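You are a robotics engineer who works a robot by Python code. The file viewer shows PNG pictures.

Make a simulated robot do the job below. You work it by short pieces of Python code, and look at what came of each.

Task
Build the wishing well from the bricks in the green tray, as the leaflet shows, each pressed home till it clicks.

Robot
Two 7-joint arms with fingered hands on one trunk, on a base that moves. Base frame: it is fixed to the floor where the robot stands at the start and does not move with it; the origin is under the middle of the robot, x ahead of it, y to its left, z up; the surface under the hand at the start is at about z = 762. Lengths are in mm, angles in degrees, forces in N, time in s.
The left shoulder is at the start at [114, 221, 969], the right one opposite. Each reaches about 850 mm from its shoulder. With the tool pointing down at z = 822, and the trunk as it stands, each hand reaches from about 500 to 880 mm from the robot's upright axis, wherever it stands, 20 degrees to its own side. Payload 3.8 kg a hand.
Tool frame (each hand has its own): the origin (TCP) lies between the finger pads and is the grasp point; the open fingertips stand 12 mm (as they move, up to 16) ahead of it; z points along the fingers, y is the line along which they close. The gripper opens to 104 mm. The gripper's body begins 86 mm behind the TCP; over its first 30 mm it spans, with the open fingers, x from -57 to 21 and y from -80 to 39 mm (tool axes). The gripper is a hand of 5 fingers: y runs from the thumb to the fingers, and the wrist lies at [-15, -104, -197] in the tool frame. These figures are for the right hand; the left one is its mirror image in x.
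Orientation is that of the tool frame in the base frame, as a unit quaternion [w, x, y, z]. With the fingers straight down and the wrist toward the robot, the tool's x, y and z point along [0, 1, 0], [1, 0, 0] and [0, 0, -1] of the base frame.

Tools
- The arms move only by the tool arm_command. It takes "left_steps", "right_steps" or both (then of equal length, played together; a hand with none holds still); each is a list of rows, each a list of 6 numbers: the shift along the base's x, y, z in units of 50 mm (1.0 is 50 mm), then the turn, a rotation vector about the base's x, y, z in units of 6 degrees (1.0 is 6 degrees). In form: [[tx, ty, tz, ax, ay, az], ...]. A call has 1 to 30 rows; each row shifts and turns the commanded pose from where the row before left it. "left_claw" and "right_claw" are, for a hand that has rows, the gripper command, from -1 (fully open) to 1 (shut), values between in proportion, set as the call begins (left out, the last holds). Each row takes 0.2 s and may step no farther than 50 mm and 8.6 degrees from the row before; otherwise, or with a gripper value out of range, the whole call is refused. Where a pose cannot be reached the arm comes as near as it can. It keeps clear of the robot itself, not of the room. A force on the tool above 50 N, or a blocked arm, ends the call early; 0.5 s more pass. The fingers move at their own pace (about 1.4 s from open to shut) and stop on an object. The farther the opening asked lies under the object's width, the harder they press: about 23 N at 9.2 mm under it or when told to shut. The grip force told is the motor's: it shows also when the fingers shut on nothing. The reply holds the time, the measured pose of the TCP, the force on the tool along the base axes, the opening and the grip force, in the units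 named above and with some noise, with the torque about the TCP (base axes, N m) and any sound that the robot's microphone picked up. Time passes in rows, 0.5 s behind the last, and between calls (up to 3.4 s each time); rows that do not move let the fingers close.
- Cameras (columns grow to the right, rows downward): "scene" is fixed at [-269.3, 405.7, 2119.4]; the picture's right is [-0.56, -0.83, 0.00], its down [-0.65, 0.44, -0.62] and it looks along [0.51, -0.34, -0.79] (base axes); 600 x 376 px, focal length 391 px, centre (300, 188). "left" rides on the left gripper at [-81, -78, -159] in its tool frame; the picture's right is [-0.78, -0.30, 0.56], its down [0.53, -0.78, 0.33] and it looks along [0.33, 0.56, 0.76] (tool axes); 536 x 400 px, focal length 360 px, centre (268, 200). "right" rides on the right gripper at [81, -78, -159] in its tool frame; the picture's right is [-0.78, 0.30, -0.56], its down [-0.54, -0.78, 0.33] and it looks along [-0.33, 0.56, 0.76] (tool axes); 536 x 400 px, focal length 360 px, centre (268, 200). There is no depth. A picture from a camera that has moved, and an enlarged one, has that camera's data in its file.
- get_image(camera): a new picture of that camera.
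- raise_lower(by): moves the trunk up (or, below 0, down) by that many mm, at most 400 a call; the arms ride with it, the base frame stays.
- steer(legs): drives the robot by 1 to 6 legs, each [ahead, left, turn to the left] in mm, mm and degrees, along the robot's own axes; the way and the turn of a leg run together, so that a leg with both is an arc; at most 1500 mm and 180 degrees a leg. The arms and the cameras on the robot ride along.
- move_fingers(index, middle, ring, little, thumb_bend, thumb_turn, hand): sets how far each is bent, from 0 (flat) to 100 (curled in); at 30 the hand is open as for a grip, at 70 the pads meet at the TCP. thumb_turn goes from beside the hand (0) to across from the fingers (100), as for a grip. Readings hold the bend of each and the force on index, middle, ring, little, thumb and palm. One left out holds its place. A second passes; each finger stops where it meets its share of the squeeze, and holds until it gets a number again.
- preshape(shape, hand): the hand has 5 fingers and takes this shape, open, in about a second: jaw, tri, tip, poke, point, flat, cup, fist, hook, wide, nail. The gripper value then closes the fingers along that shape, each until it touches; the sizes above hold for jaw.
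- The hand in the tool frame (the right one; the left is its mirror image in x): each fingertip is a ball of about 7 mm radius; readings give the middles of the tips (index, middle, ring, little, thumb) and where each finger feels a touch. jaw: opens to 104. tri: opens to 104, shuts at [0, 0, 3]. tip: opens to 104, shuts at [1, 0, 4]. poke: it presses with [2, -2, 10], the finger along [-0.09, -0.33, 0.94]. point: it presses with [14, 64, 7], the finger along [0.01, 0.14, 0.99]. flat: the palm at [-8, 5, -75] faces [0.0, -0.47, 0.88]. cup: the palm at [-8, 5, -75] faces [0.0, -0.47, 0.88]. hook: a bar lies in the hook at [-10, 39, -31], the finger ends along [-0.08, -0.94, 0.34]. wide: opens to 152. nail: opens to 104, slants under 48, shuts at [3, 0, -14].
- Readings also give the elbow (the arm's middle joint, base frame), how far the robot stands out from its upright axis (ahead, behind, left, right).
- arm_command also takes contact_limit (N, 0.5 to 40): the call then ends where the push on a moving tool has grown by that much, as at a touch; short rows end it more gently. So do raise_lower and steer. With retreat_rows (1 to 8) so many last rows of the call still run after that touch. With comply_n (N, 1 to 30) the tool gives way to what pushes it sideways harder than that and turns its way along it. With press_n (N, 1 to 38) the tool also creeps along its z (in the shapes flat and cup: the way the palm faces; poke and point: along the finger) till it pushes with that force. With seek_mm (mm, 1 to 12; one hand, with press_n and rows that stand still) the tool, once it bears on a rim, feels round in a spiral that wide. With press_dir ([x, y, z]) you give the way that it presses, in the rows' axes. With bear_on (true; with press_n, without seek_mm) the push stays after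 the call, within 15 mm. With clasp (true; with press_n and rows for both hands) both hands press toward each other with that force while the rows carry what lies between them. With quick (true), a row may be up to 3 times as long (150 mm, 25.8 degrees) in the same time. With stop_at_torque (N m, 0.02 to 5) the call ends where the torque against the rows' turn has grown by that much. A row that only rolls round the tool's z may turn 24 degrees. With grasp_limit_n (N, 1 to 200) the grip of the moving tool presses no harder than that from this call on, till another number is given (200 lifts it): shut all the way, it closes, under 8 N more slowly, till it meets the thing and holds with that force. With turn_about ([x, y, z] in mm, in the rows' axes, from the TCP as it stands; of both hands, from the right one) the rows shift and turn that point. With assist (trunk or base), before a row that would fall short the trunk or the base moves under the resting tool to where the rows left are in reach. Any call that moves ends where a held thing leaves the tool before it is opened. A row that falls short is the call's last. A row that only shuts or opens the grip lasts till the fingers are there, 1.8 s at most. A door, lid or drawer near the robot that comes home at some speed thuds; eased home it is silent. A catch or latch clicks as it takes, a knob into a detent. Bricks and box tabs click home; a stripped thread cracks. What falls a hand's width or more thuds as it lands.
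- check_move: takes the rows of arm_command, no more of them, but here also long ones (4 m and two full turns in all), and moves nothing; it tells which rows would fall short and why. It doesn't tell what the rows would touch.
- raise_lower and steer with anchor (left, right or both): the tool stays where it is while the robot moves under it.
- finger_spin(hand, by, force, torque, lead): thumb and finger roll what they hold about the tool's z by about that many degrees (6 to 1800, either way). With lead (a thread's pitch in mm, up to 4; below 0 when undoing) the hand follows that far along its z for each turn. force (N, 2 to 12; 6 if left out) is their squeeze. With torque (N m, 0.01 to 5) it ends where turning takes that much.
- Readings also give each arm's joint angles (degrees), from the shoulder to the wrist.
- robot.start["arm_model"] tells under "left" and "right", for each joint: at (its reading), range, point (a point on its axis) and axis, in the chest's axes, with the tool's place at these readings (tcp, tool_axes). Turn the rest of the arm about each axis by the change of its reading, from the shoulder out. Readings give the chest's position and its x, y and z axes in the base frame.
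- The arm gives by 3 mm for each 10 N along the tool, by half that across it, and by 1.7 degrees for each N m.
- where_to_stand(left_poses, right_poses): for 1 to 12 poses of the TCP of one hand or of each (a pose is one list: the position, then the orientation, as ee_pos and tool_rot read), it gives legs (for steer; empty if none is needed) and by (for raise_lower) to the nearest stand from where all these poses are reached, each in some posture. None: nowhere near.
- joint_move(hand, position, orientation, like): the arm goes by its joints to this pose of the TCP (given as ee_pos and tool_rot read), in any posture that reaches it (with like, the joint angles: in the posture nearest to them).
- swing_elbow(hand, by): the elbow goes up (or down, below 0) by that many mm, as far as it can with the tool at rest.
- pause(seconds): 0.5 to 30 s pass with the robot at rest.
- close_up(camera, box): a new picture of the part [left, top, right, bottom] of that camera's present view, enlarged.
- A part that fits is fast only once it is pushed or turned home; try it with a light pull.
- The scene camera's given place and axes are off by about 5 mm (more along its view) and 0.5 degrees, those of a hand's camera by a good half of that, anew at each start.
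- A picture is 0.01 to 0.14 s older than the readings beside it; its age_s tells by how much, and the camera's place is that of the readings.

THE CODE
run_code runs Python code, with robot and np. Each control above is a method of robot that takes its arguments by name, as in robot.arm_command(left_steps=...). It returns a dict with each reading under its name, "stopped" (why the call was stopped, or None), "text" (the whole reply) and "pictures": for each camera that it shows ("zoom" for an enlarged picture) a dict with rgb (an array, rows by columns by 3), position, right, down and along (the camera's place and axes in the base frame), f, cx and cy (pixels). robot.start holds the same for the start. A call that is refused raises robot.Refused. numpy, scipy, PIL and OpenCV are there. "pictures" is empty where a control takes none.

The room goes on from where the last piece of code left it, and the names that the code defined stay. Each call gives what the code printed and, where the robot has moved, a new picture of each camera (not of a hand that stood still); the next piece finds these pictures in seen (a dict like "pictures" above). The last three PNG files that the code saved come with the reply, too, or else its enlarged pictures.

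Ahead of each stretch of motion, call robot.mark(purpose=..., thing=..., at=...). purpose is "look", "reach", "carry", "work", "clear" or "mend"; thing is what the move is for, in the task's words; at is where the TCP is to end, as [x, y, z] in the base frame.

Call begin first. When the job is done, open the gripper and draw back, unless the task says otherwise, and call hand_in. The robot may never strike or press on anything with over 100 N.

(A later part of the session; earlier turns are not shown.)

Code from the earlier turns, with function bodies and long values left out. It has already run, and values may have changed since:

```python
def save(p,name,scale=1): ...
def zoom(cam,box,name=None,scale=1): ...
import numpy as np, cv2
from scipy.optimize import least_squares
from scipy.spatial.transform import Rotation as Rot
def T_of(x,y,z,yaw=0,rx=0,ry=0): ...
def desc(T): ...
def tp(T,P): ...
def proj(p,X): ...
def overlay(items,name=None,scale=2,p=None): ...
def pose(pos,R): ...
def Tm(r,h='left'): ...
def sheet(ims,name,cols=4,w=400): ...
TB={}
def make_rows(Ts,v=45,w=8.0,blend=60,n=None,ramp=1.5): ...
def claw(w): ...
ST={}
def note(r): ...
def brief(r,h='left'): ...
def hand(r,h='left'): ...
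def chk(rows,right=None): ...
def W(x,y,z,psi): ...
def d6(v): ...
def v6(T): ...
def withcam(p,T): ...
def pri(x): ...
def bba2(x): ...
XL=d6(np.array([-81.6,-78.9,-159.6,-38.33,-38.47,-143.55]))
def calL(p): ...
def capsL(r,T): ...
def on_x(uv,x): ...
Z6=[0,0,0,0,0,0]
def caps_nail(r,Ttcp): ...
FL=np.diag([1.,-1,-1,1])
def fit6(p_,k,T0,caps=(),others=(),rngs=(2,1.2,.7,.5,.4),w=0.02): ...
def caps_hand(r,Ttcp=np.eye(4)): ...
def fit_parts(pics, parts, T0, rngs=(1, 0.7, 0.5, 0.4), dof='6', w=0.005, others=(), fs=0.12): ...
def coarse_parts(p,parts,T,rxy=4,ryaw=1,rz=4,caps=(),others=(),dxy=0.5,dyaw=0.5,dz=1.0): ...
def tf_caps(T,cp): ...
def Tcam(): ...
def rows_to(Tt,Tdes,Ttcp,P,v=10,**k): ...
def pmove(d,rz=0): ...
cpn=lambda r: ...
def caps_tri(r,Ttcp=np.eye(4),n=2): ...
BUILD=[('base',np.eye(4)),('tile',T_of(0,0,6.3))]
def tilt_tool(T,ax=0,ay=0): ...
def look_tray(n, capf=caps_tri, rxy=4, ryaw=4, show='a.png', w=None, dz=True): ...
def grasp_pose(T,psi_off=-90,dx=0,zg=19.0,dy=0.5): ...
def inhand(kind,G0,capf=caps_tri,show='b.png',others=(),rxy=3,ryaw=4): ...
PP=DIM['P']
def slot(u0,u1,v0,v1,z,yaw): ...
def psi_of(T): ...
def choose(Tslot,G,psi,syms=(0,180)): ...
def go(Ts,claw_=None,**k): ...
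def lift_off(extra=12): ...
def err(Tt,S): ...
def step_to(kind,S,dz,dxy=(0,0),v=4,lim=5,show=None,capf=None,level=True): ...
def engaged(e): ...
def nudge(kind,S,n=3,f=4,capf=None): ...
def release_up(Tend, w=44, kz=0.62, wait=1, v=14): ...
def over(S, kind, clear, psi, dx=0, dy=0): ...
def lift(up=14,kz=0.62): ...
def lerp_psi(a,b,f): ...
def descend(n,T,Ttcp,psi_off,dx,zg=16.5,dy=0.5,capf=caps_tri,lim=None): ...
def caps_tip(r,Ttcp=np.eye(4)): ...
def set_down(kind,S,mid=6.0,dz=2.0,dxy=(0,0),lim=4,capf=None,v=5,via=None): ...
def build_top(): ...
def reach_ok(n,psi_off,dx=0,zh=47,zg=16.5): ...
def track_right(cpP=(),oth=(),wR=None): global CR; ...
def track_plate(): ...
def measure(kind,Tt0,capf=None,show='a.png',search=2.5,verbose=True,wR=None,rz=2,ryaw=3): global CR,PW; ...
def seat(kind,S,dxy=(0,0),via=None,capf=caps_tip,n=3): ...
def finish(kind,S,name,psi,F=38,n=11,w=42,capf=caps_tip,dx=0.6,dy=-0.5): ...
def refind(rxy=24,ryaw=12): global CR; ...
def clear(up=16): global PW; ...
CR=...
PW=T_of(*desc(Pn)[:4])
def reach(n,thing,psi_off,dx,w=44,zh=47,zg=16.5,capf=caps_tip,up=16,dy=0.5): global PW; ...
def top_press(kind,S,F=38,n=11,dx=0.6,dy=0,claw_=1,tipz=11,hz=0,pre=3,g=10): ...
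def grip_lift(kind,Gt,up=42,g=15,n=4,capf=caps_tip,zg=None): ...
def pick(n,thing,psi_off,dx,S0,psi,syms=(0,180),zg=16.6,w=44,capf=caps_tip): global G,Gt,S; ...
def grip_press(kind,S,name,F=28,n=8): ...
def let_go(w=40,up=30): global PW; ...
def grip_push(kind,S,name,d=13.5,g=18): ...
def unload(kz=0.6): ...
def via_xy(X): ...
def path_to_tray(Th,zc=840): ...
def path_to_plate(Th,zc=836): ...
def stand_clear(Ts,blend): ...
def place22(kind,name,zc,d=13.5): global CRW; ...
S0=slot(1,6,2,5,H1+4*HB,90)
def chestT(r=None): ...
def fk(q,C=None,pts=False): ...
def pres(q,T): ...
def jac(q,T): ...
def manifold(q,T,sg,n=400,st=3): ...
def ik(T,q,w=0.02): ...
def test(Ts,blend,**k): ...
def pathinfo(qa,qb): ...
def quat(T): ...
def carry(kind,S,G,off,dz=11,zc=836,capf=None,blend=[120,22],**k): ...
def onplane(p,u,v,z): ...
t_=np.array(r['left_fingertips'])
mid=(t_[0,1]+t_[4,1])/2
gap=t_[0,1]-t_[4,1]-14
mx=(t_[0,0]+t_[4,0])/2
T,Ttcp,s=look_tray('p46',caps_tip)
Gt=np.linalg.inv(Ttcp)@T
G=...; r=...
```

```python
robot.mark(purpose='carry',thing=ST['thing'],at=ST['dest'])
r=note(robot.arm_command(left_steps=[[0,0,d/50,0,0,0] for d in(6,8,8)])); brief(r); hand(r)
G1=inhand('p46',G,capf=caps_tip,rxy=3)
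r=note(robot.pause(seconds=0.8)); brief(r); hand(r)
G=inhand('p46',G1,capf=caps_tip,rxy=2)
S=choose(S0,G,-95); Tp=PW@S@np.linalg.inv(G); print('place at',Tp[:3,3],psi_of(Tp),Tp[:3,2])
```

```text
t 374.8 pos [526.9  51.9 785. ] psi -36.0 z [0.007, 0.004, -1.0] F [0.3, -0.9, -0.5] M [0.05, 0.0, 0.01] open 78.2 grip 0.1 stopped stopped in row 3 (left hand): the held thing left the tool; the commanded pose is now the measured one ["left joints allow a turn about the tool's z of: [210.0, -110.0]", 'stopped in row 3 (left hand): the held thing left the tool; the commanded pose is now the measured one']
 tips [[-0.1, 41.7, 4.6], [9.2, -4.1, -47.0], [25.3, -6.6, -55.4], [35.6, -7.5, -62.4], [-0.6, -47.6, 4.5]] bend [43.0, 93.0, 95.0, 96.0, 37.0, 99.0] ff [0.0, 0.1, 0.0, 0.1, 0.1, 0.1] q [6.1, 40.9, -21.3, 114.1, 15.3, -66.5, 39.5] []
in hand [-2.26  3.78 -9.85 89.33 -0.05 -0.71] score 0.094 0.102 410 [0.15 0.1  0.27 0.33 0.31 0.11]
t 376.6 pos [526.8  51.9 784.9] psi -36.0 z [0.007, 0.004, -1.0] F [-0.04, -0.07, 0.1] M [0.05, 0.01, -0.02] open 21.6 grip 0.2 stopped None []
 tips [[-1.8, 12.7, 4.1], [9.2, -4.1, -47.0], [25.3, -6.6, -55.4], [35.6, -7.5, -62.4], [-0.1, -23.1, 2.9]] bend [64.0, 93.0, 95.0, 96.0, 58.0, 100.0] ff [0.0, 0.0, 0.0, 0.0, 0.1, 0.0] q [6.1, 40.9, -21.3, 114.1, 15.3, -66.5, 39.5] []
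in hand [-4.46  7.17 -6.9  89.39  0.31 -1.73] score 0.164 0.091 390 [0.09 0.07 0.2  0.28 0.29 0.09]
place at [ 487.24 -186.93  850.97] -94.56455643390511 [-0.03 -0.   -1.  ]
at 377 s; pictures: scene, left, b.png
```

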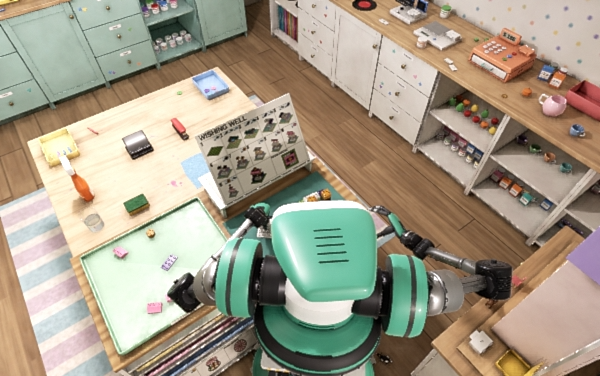

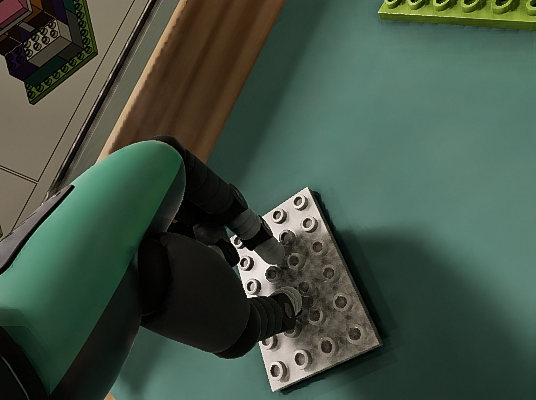

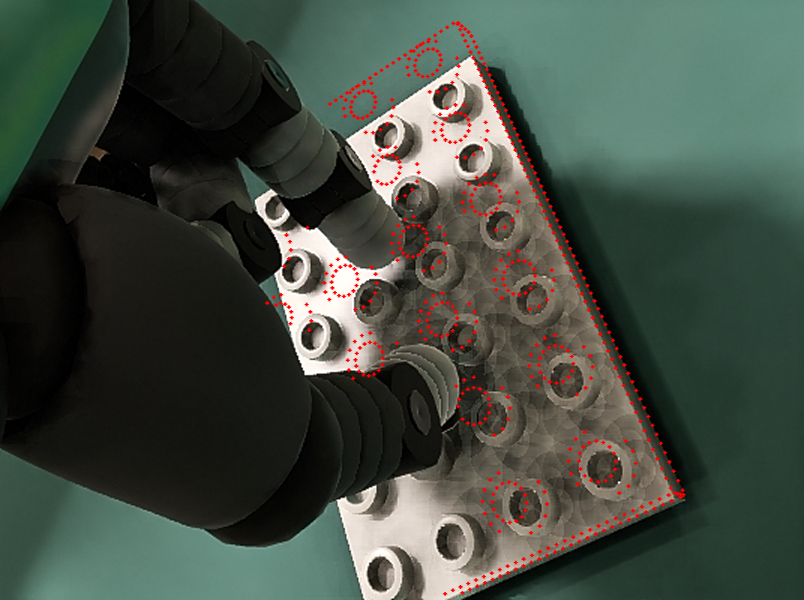

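```python
T,Ttcp,s=look_tray('p46',caps_tip,rxy=6); TB['p46']=T
robot.mark(purpose='mend',thing='white 4x6 plate',at=[float(x) for x in grasp_pose(T,180,0,10,1.5)[:3,3]])
rows=make_rows([Ttcp,grasp_pose(T,180,0,27,1.5)],n=3,ramp=1)+[Z6]*5
r=note(robot.arm_command(left_steps=rows,left_claw=-1,grasp_limit_n=15)); brief(r); hand(r)
T,Ttcp,s=look_tray('p46',caps_tip); TB['p46']=T
t_=np.array(r['left_fingertips']); mid=(t_[0,1]+t_[4,1])/2; gap=t_[0,1]-t_[4,1]-14; mx=(t_[0,0]+t_[4,0])/2; print(mid,gap,mx)
```

```text
p46 [522.25  54.26 761.38 143.21] moved [-1.23  1.17 -0.35 -0.81] score 0.511 0.078 667 in tool [-0.09 -5.6  23.74]
t 378.9 pos [522.9  53.8 788.8] psi -36.5 z [0.003, 0.004, -1.0] F [-0.32, -0.01, 0.05] M [0.0, 0.01, 0.04] open 92.0 grip 0.1 stopped None ["left joints allow a turn about the tool's z of: [210.0, -110.0]"]
 tips [[-0.2, 57.7, 1.9], [9.2, -4.1, -47.0], [25.3, -6.6, -55.4], [35.6, -7.5, -62.4], [0.3, -58.7, 1.3]] bend [31.0, 93.0, 95.0, 96.0, 35.0, 98.0] ff [0.2, 0.0, 0.0, 0.1, 0.1, 0.0] q [5.4, 41.5, -21.0, 115.3, 15.7, -66.7, 39.4] []
p46 [522.57  53.72 761.54 143.3 ] moved [ 0.32 -0.53  0.16  0.09] score 0.522 0.075 824 in tool [ 0.36 -1.53 26.89]
-0.5 102.4 0.04999999999999999
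at 379 s; pictures: scene, left, a.png
```

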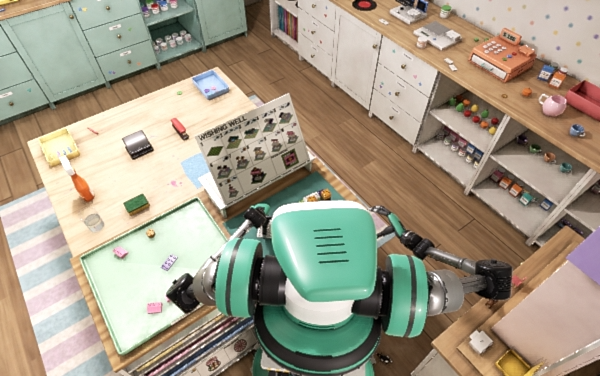

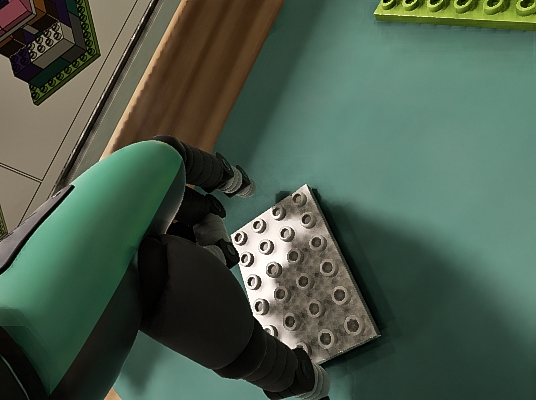

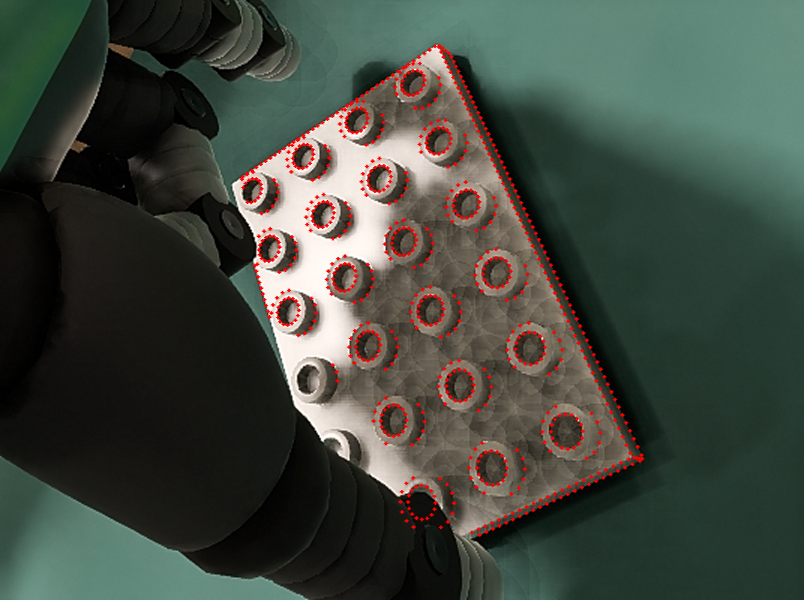

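```python
r=go([Ttcp,grasp_pose(T,180,0,21,0.7),grasp_pose(T,180,0,7.5,0.7)],v=6,ramp=1,blend=2); hand(r)
T,Ttcp,s=look_tray('p46',caps_tip); Gt=np.linalg.inv(Ttcp)@T
if Gt[2,3]<11:
    r=note(robot.arm_command(left_steps=[Z6]*6,left_claw=1,grasp_limit_n=6,press_n=5,press_dir=[0,0,-1])); brief(r); hand(r)
    G=inhand('p46',Gt,capf=caps_tip,rxy=3)
```

```text
t 382.6 pos [523.1  53.6 769.9] psi -37.0 z [-0.003, -0.004, -1.0] F [0.1, -0.2, 2.4] M [0.02, 0.04, -0.01] open 91.9 grip 0.0 stopped None ["left joints allow a turn about the tool's z of: [210.0, -120.0]"]
 tips [[-0.5, 58.5, 1.7], [9.2, -4.1, -47.0], [25.3, -6.6, -55.4], [35.6, -7.5, -62.4], [0.2, -59.8, 1.0]] bend [31.0, 93.0, 95.0, 96.0, 35.0, 98.0] ff [0.6, 0.1, 0.0, 0.1, 1.4, 0.1] q [4.5, 40.9, -21.5, 112.9, 15.2, -63.3, 39.0] [('left_touch', [[-0.5, 59.2, 8.1], None, None, None, [0.0, -60.2, 8.4]])]
p46 [521.86  54.62 760.81 143.31] moved [-0.71  0.9  -0.73  0.01] score 0.524 0.076 705 in tool [ 0.31 -0.88  8.8 ]
t 385.8 pos [521.5  54.1 772.4] psi -37.0 z [-0.0, -0.004, -1.0] F [-0.39, 0.2, 5.63] M [0.03, 0.02, 0.03] open 93.6 grip 6.0 stopped None ["left joints allow a turn about the tool's z of: [210.0, -120.0]"]
 tips [[0.4, 52.6, 3.1], [8.9, -3.0, -56.4], [25.5, -7.0, -64.3], [37.5, -5.5, -69.3], [0.8, -53.9, 3.5]] bend [34.0, 100.0, 100.0, 100.0, 34.0, 98.0] ff [6.3, 0.0, 0.0, 0.0, 6.8, 0.1] q [4.4, 41.0, -21.4, 113.1, 15.2, -63.3, 39.0] [('left_touch', [[0.4, 47.8, 5.1], None, None, None, [0.0, -49.7, 5.6]])]
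in hand [  0.44   0.65 -10.28  90.38   0.25  -0.24] score 0.517 0.072 684 [0.07 0.06 0.13 0.13 0.1  0.05]
at 386 s; pictures: scene, left, a.png, b.png
```

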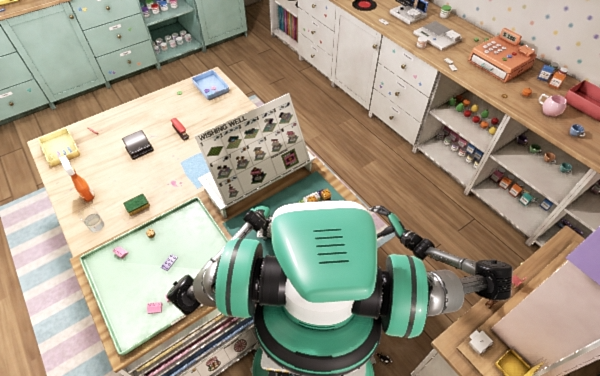

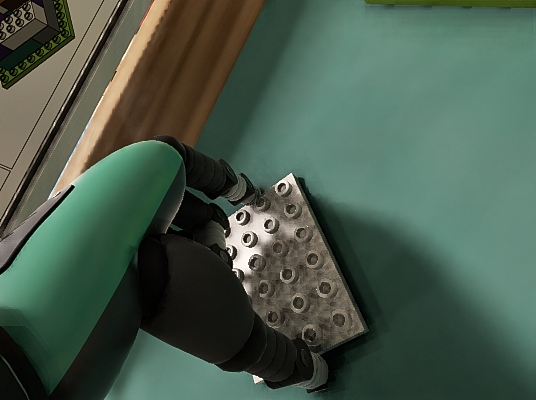

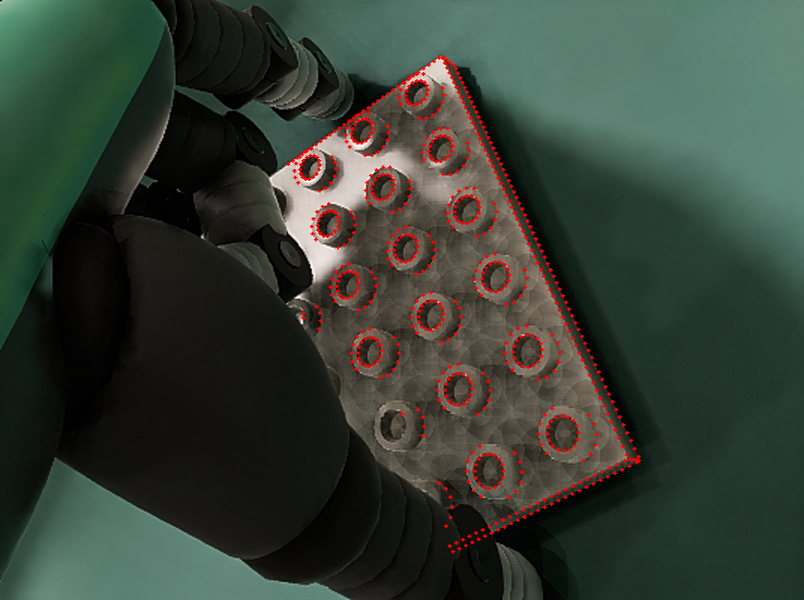

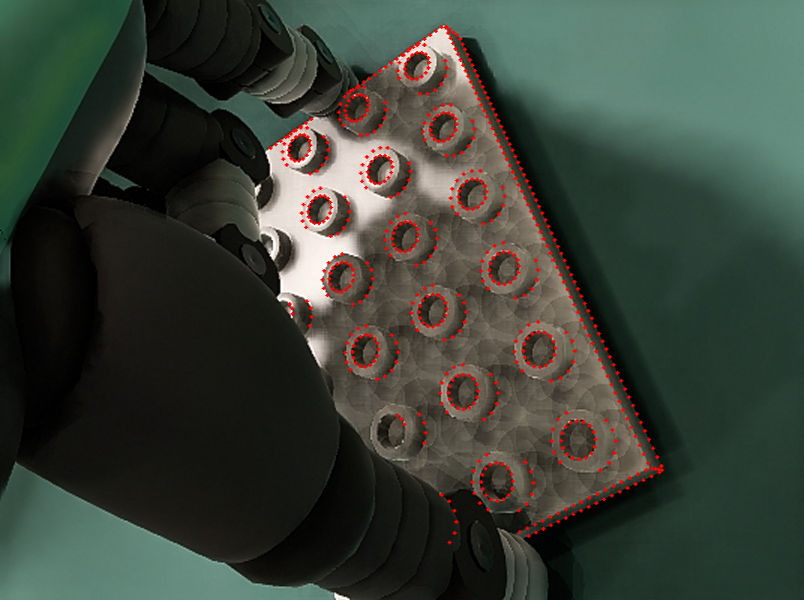

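```python
robot.mark(purpose='carry',thing=ST['thing'],at=ST['dest'])
r=note(robot.arm_command(left_steps=[[0,0,d/50,0,0,0] for d in(1.5,2.5,4,7)],grasp_limit_n=4.5)); brief(r); hand(r)
if r['stopped'] is None:
    G=inhand('p46',G,capf=caps_tip,rxy=3)
    S=choose(S0,G,-95); Tp=PW@S@np.linalg.inv(G); print('place at',Tp[:3,3],psi_of(Tp),Tp[:3,2])
```

```text
t 387.0 pos [522.4  54.8 784.9] psi -37.0 z [-0.001, -0.003, -1.0] F [0.3, 0.0, -0.4] M [0.02, -0.03, 0.0] open 91.1 grip 3.7 stopped None ["left joints allow a turn about the tool's z of: [210.0, -110.0]"]
 tips [[0.4, 52.6, 3.1], [8.9, -2.7, -56.6], [24.3, -4.3, -63.7], [35.1, -5.4, -68.3], [0.8, -53.9, 3.5]] bend [34.0, 99.0, 100.0, 100.0, 36.0, 98.0] ff [4.3, 0.0, 0.0, 0.1, 4.4, 0.1] q [4.8, 41.7, -20.7, 114.8, 16.4, -65.2, 38.9] [('left_touch', [[-0.4, 48.1, 4.9], None, None, None, [-0.2, -48.7, 4.1]])]
in hand [  0.47   0.15 -11.06  90.42   0.73   0.35] score 0.485 0.079 687 [0.08 0.06 0.14 0.13 0.11 0.05]
place at [ 482.62 -179.41  855.23] -95.60195451559176 [ 0.   -0.01 -1.  ]
at 387 s; pictures: scene, left, b.png
```

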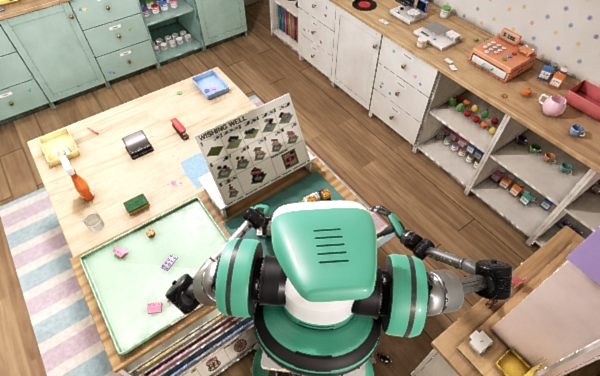

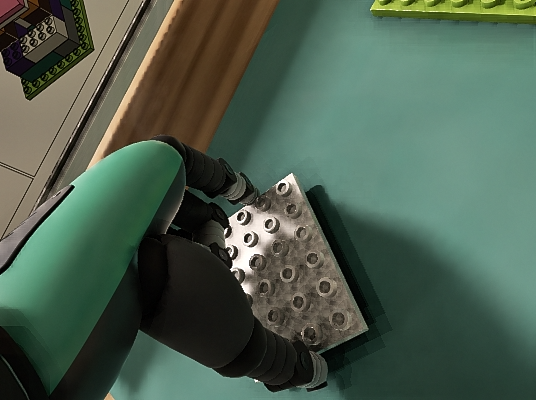

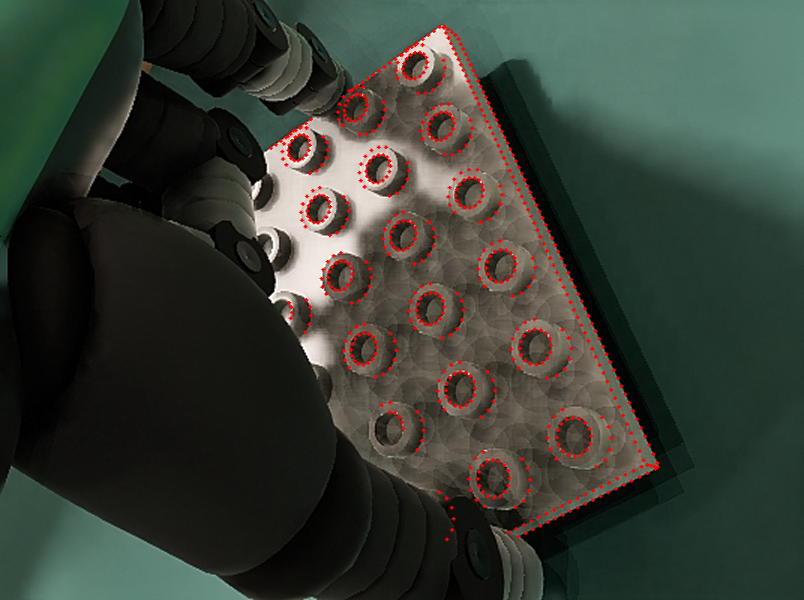

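```python
Tdes=T_of(0,0,8.5)@S; Th=PW@Tdes@np.linalg.inv(G); T=Tm(ST['r']); Tc=Th.copy(); Tc[2,3]+=11
r=go([T,W(505,-22,878,-62),Tc,Th],blend=[45,9],ramp=1.5,v=45,w=8); hand(r)
Tt,P,Ttcp=measure('p46',np.linalg.inv(PW)@Tcam()@G,search=4,ryaw=4); e=err(Tt,S); print('err',e,ST['ok'],'in hand',desc(FL@P@Tt))
```

```text
t 389.0 pos [ 491.8 -107.9  875.6] psi -80.5 z [0.004, -0.006, -1.0] F [0.4, 0.4, 0.8] M [-0.03, -0.02, 0.01] open 78.8 grip 0.0 stopped stopped in row 8 (left hand): the held thing left the tool; the commanded pose is now the measured one ["left joints allow a turn about the tool's z of: [110.0, -120.0]", 'stopped in row 8 (left hand): the held thing left the tool; the commanded pose is now the measured one']
 tips [[-0.1, 47.1, 4.1], [9.2, -2.3, -47.3], [25.1, -6.9, -56.2], [35.7, -7.9, -62.5], [-0.8, -45.8, 3.3]] bend [39.0, 93.0, 95.0, 96.0, 41.0, 99.0] ff [0.1, 0.0, 0.0, 0.0, 0.0, 0.0] q [38.8, 29.8, -35.9, 97.6, 45.7, -70.3, -3.3] []
plate [ 484.79 -181.2   762.15   -5.03    0.12    0.08] 0.49 0.100 2103 | right change [-0.35 -0.09  0.08  0.02] 0.47 0.125
piece left [  7.63  69.79 103.61 108.5    0.7   -0.61] 0.03 0.117 | stereo [  7.49  69.85 103.68 108.46   0.47   0.03] 0.112
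err [ 7.49 69.85 20.93 18.46  0.47  0.03] False in hand [ 5.44 -3.52 -9.09 93.63  0.76  0.17]
at 392 s; pictures: scene, left, a.png
```

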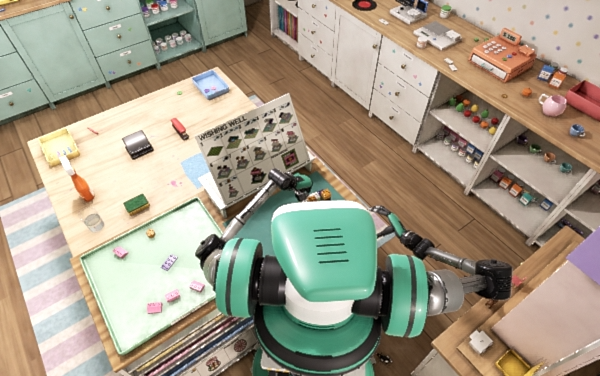

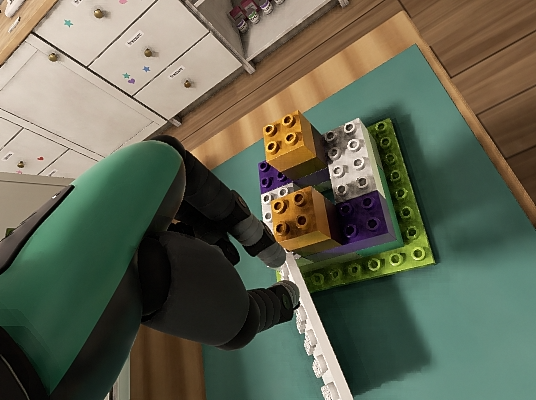

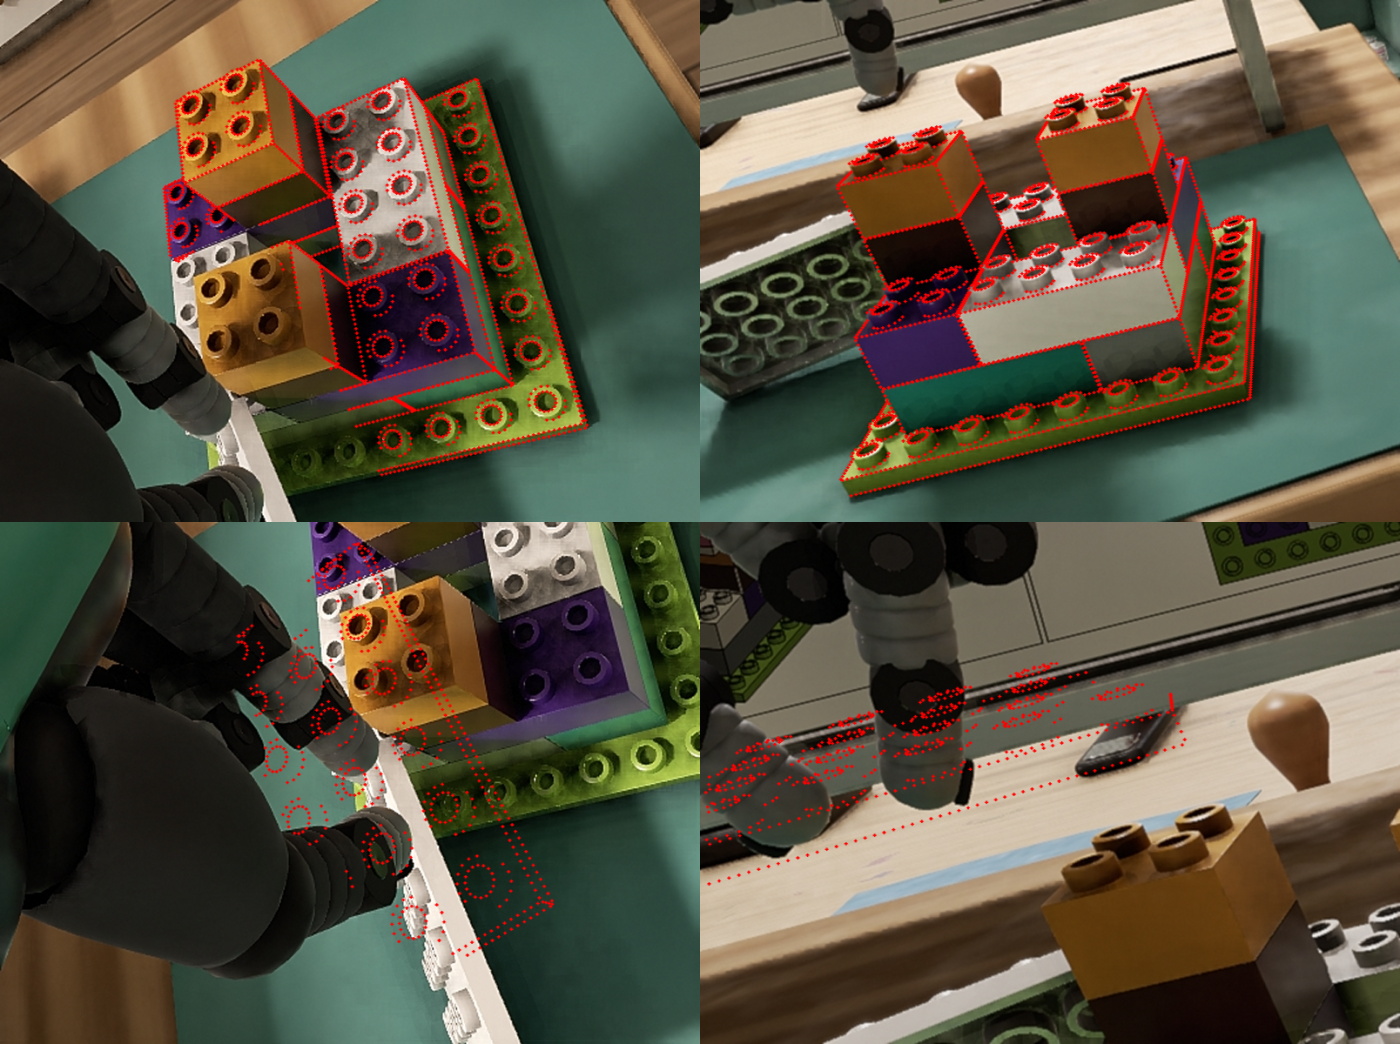

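```python
pL=robot.get_image(camera='left')['pictures']['left']; save(pL,'a.png',2)
pR=robot.get_image(camera='right')['pictures']['right']; save(zoom('right',[0,150,160,270]),'b.png',2)
save(zoom('scene',[240,160,340,223]),'c.png',2)
```

```text
at 392 s; pictures: a.png, b.png, c.png
```

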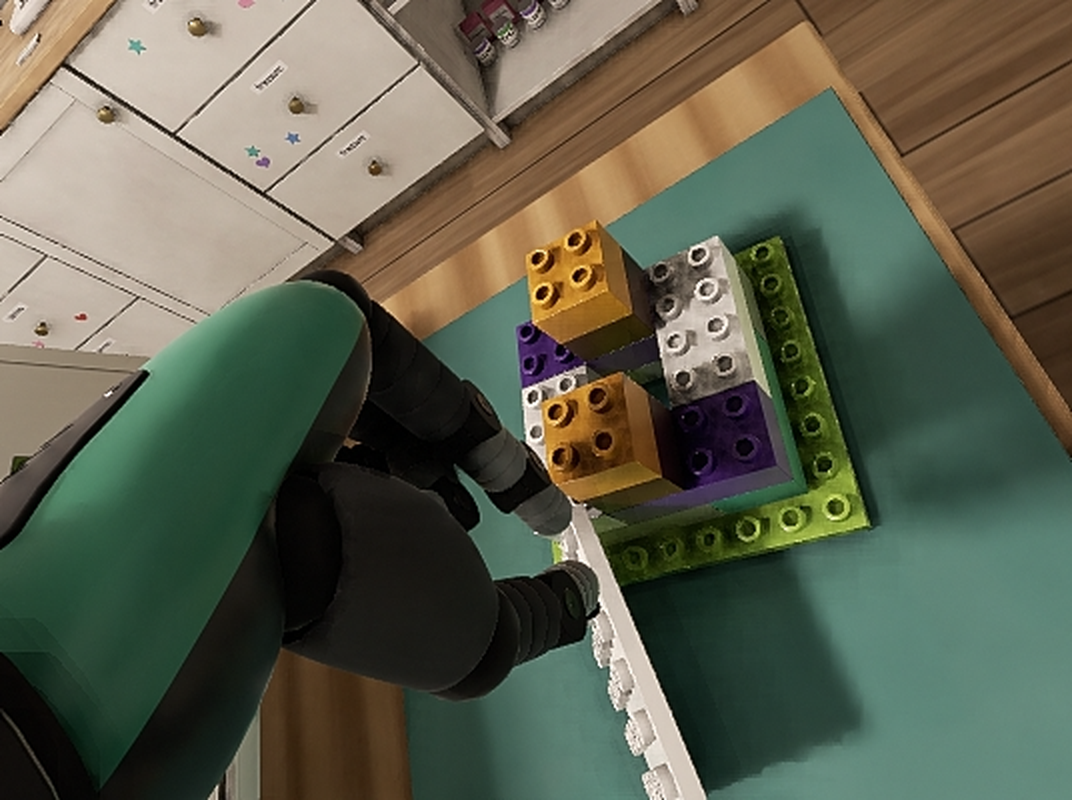

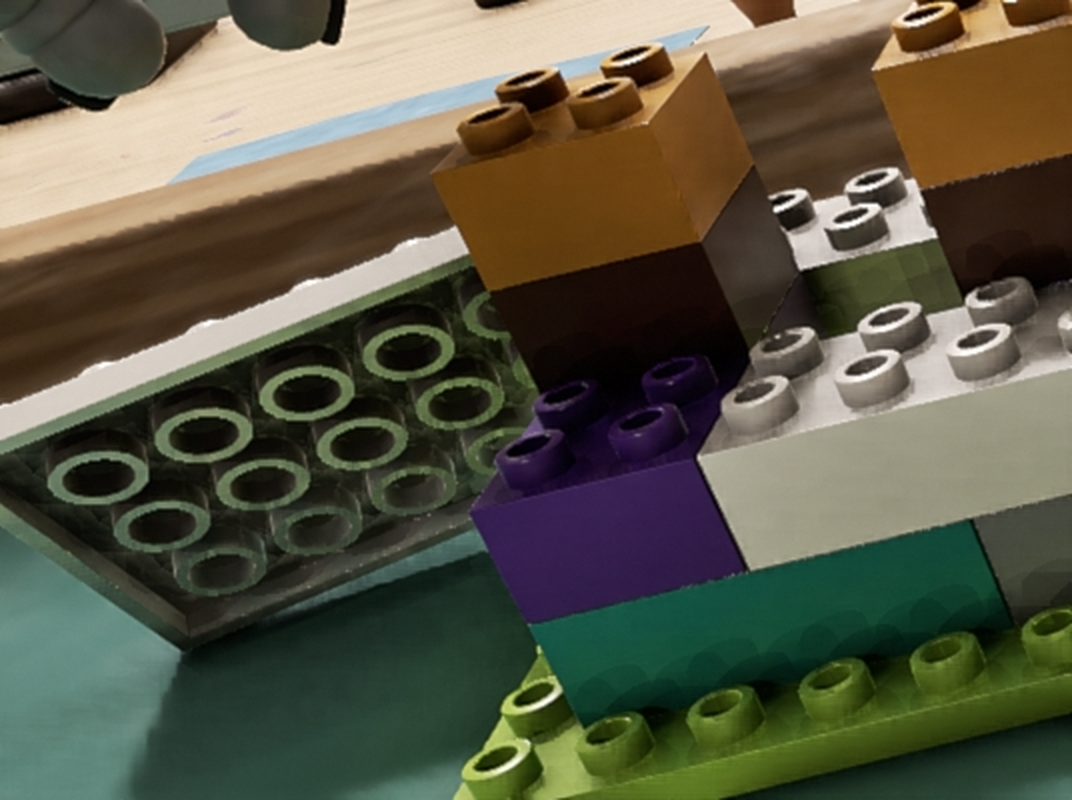

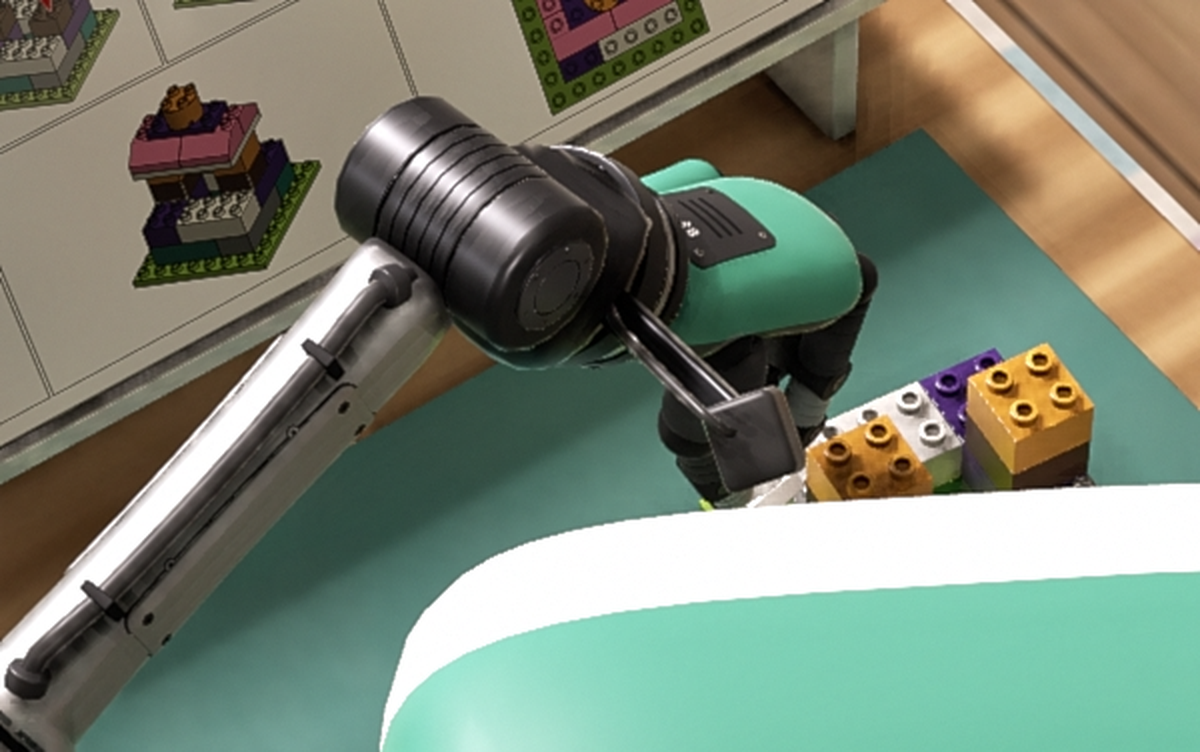

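```python
zR=withcam(zoom('right',[0,150,160,270]),CR); print(zR['rgb'].shape)
sc=1072/zR['rgb'].shape[1]
uv=np.array([(98,477),(203,434),(307,392),(408,351),(162,523),(263,483),(362,443),(458,403),(220,570),(317,529),(411,490),(185,648)],float)/sc
# piece frame: x along the length (toward -y of the plate), y such that z (studs) points away from the camera
obj=np.array([((i-2)*PP,j*PP,0) for j in(1,0,-1) for i in range(4 if j>-1 else 3)]+[(-47.5,-31.6,0)])
best=None
for sy in(1,-1):
    o_=obj*[1,sy,1]
    for tilt in(30,60,90,120):
        T0_=pose([25,100,25],(Rot.from_euler('y',tilt,degrees=True)*Rot.from_euler('z',-90,degrees=True)).as_matrix())
        o=least_squares(lambda q:(proj(zR,tp(T0_@d6(q),o_))-uv).ravel(),np.zeros(6)); T_=T0_@d6(o.x)
        print(sy,tilt,round(o.cost,2),T_[:3,3],T_[:3,2])
        if T_[0,2]>0 and T_[2,2]>0 and (best is None or o.cost<best[0]): best=(o.cost,T_)
Tl=best[1]; print(Tl.round(3)); print(tp(Tl,[[a,b,c] for a in(-47.6,47.6) for b in(-31.7,31.7) for c in (0,6.3)]))
```

```text
(400, 536, 3)
1 30 128.01 [27.24 99.47 28.89] [-0.13 -0.38  0.92]
1 60 128.01 [27.24 99.47 28.89] [-0.13 -0.38  0.92]
1 90 128.01 [27.24 99.47 28.89] [-0.13 -0.38  0.92]
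1 120 2.53 [21.87 96.67 30.51] [-0.83 -0.25 -0.5 ]
-1 30 2.53 [21.87 96.67 30.51] [0.83 0.25 0.5 ]
-1 60 2.53 [21.87 96.67 30.51] [0.83 0.25 0.5 ]
-1 90 2.53 [21.87 96.67 30.51] [0.83 0.25 0.5 ]
-1 120 2.53 [21.87 96.67 30.51] [0.83 0.25 0.5 ]
[[ 0.24  0.51  0.83 21.88]
 [-0.97  0.05  0.25 96.67]
 [ 0.09 -0.86  0.51 30.51]
 [ 0.    0.    0.    1.  ]]
[[ -5.62 141.17  53.62]
 [ -0.41 142.74  56.8 ]
 [ 26.69 144.26  -0.84]
 [ 31.9  145.82   2.34]
 [ 17.06  49.08  61.86]
 [ 22.27  50.65  65.04]
 [ 49.37  52.17   7.4 ]
 [ 54.58  53.73  10.58]]
at 392 s; pictures: 1352_zoom.png
```

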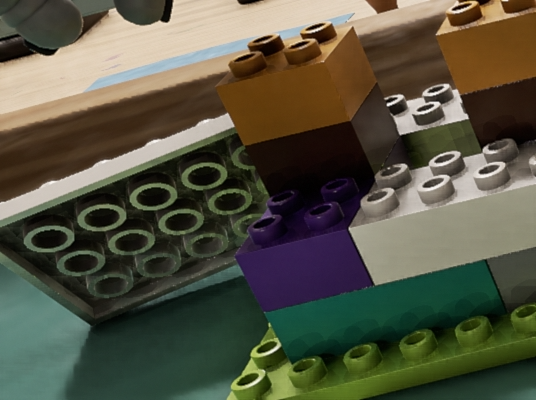

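```python
r=note(robot.pause(seconds=0.5)); hand(r)
_,P,Ttcp=measure(None,None,show=None)
Pi=np.linalg.inv(P); cpP=tf_caps(Pi,caps_tip(ST['r']))
zl=withcam(zoom('left',[230,230,400,400]),Pi@XL); zR=withcam(zoom('right',[0,150,160,270]),CR)
Tl2,inf=fit_parts([(zl,cpP),(zR,cpP)],[('p46',np.eye(4))],Tl,others=BUILD,rngs=(2,1.5,1,.7,.5)); print(Tl2.round(2),inf['rms'],v6(np.linalg.inv(Tl)@Tl2))
sheet([overlay(inf['items'],p=zl,scale=1.5),overlay(inf['items'],p=zR,scale=1.5)],'a.png',2,700)
Gp=np.linalg.inv(pose([0,-19.5,3.7],np.array([[-1,0,0],[0,0,1],[0,1,0]],float).T))
Tg=PW@Tl2@np.linalg.inv(Gp); Tpre=Tg@T_of(0,0,-40); T=Tm(ST['r']); Tv=Tpre.copy(); Tv[2,3]=888; Tv[1,3]+=6
print(Tg.round(2)); rows=make_rows([T,Tv,Tpre,Tg],blend=[12,2]); print(len(rows),chk(rows))
print('left cam',tp(Tg,[-81,-78,-159]),'wrist',tp(Tg,[15,-104,-197]),'right cam',(PW@CR)[:3,3])
```

```text
tips [[-1.7, 3.4, 3.7], [9.2, -2.3, -47.3], [25.1, -6.9, -56.2], [35.7, -7.9, -62.5], [0.4, -7.9, 2.7]] bend [69.0, 93.0, 95.0, 96.0, 70.0, 100.0] ff [0.1, 0.1, 0.0, 0.0, 0.1, 0.1] q [38.8, 29.8, -35.9, 97.7, 45.6, -70.3, -3.1] []
plate [ 483.55 -179.77  760.55   -5.01    0.24    0.12] 0.47 0.104 2731 | right change [ 0.02  0.19  0.11 -0.02] 0.47 0.126
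[[ 0.24  0.5   0.83 21.31]
 [-0.97  0.05  0.25 97.99]
 [ 0.09 -0.86  0.49 29.8 ]
 [ 0.    0.    0.    1.  ]] 0.107 [-1.47  0.39 -0.5  -0.63 -0.16  0.05]
[[ -0.16   0.85   0.5  506.69]
 [  0.98   0.18   0.   -83.42]
 [ -0.09   0.49  -0.86 809.04]
 [  0.     0.     0.     1.  ]]
15 every row is in reach
left fingertips at the last pose, as now bent (base frame): [[511.0, -85.0, 807.0], [479.0, -76.0, 847.0], [468.0, -61.0, 852.0], [463.0, -50.0, 856.0], [501.0, -84.0, 802.0]]
left cam [ 373.07 -177.48  914.98] wrist [316.93 -87.76 926.6 ] right cam [ 119.89 -272.02  939.96]
at 392 s; pictures: scene, a.png
```

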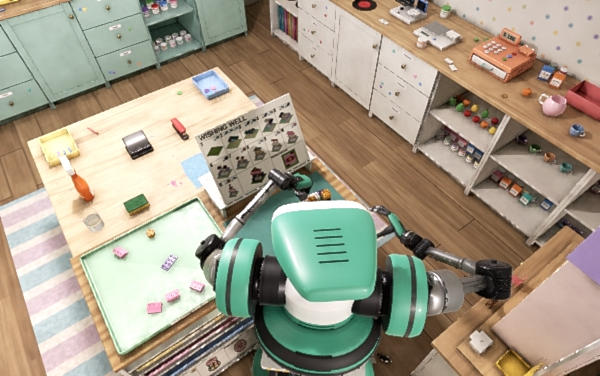

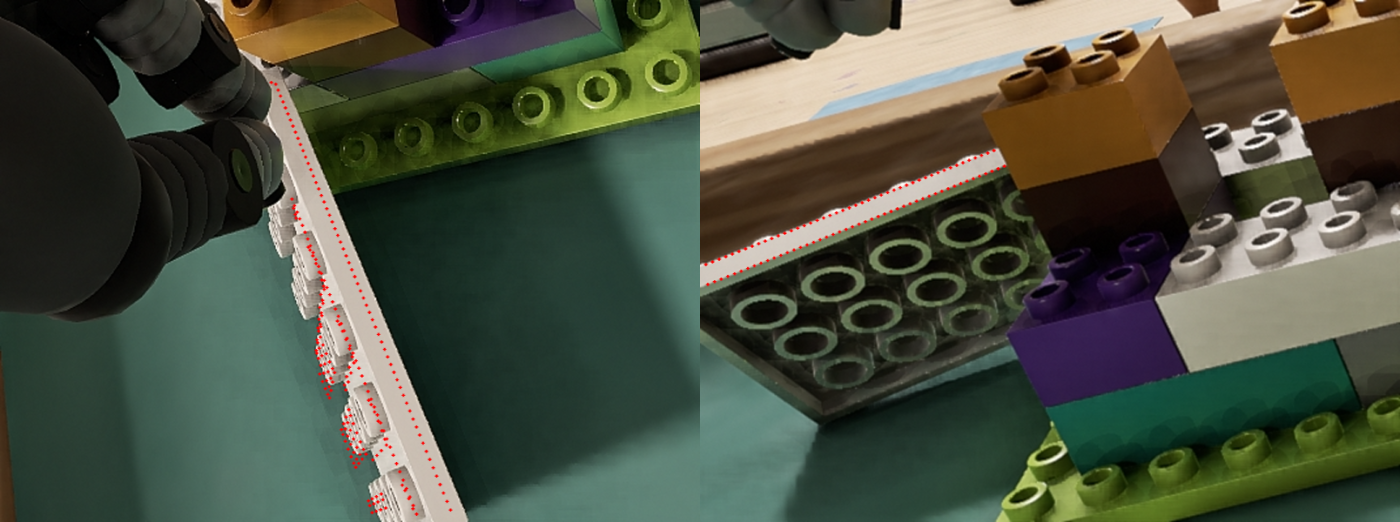

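```python
Tl2,inf=fit_parts([(zl,cpP),(zR,cpP)],[('p46',np.eye(4))],T_of(-3.2,-1.5,1.0)@Tl,others=BUILD,rngs=(1.5,1,.7,.5),w=0.02); print(Tl2.round(2),inf['rms'],v6(np.linalg.inv(Tl)@Tl2))
sheet([overlay(inf['items'],p=zl,scale=1.5),overlay(inf['items'],p=zR,scale=1.5)],'a.png',2,700)
print(tp(Tl2,[[a,b,c] for a in(-47.6,47.6) for b in(-31.7,31.7) for c in (0,6.3)]))
```

```text
[[ 0.25  0.52  0.82 19.82]
 [-0.97  0.05  0.25 94.95]
 [ 0.09 -0.86  0.51 31.08]
 [ 0.    0.    0.    1.  ]] 0.087 [ 1.23 -1.62 -1.84  0.47 -0.33  0.24]
[[ -8.18 139.18  54.1 ]
 [ -3.01 140.78  57.32]
 [ 24.49 142.65  -0.12]
 [ 29.66 144.25   3.1 ]
 [ 15.16  47.25  62.28]
 [ 20.33  48.85  65.5 ]
 [ 47.83  50.72   8.05]
 [ 53.    52.32  11.27]]
at 392 s; pictures: a.png
```

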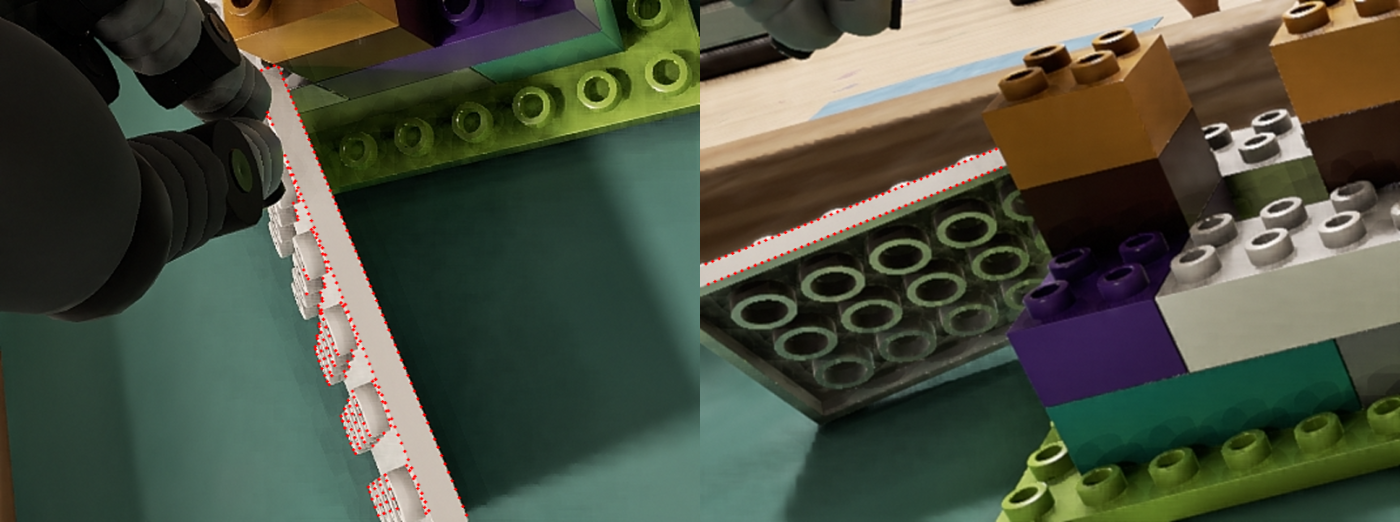

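```python
Tl=Tl2; Tg=PW@Tl@np.linalg.inv(Gp); Tpre=Tg@T_of(0,0,-34); T=Tm(ST['r']); Tv=Tpre.copy(); Tv[2,3]=886; Tv[1,3]+=8
robot.mark(purpose='mend',thing='white 4x6 plate',at=[float(x) for x in Tg[:3,3]])
r=go([T,Tv,Tpre],claw_=claw(30),grasp_limit_n=15,blend=14,v=20,ramp=1.5); hand(r)
Tt,P,Ttcp=measure('p46',Tl,search=2,ryaw=1); print(v6(np.linalg.inv(Tl)@Tt)); print('in tool',(P@Tt).round(2))
```

```text
t 395.7 pos [484.5 -89.3 838.8] psi 12.0 z [0.516, 0.012, -0.856] F [0.3, -1.0, -0.5] M [-0.04, -0.01, 0.02] open 29.2 grip 0.1 stopped None ["left joints allow a turn about the tool's z of: [300.0, -40.0]"]
 tips [[-0.4, 20.5, 4.5], [8.2, -2.8, -46.8], [25.5, -6.9, -55.0], [37.2, -8.2, -62.2], [-0.5, -23.2, 3.6]] bend [58.0, 93.0, 95.0, 96.0, 58.0, 100.0] ff [0.0, 0.0, 0.0, 0.0, 0.0, 0.1] q [22.9, 1.8, -44.8, 88.6, -54.8, -96.7, 87.1] []
plate [ 484.72 -180.34  762.04   -5.17    0.05    0.06] 0.48 0.089 1268 | right change [ 0.11  0.12 -0.03  0.01] 0.47 0.126
piece left [ 17.82  93.59  32.85 -80.98 -16.53  57.17] 0.56 0.048 | stereo [ 20.87  96.35  31.47 -78.26 -17.24  54.72] 0.065
[-1.06  0.28  1.42  1.91 -0.07  0.15]
in tool [[-1.   -0.    0.    0.73]
 [ 0.    0.03  1.    1.22]
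 [-0.    1.   -0.03 54.25]
 [ 0.    0.    0.    1.  ]]
at 396 s; pictures: scene, left, a.png
```

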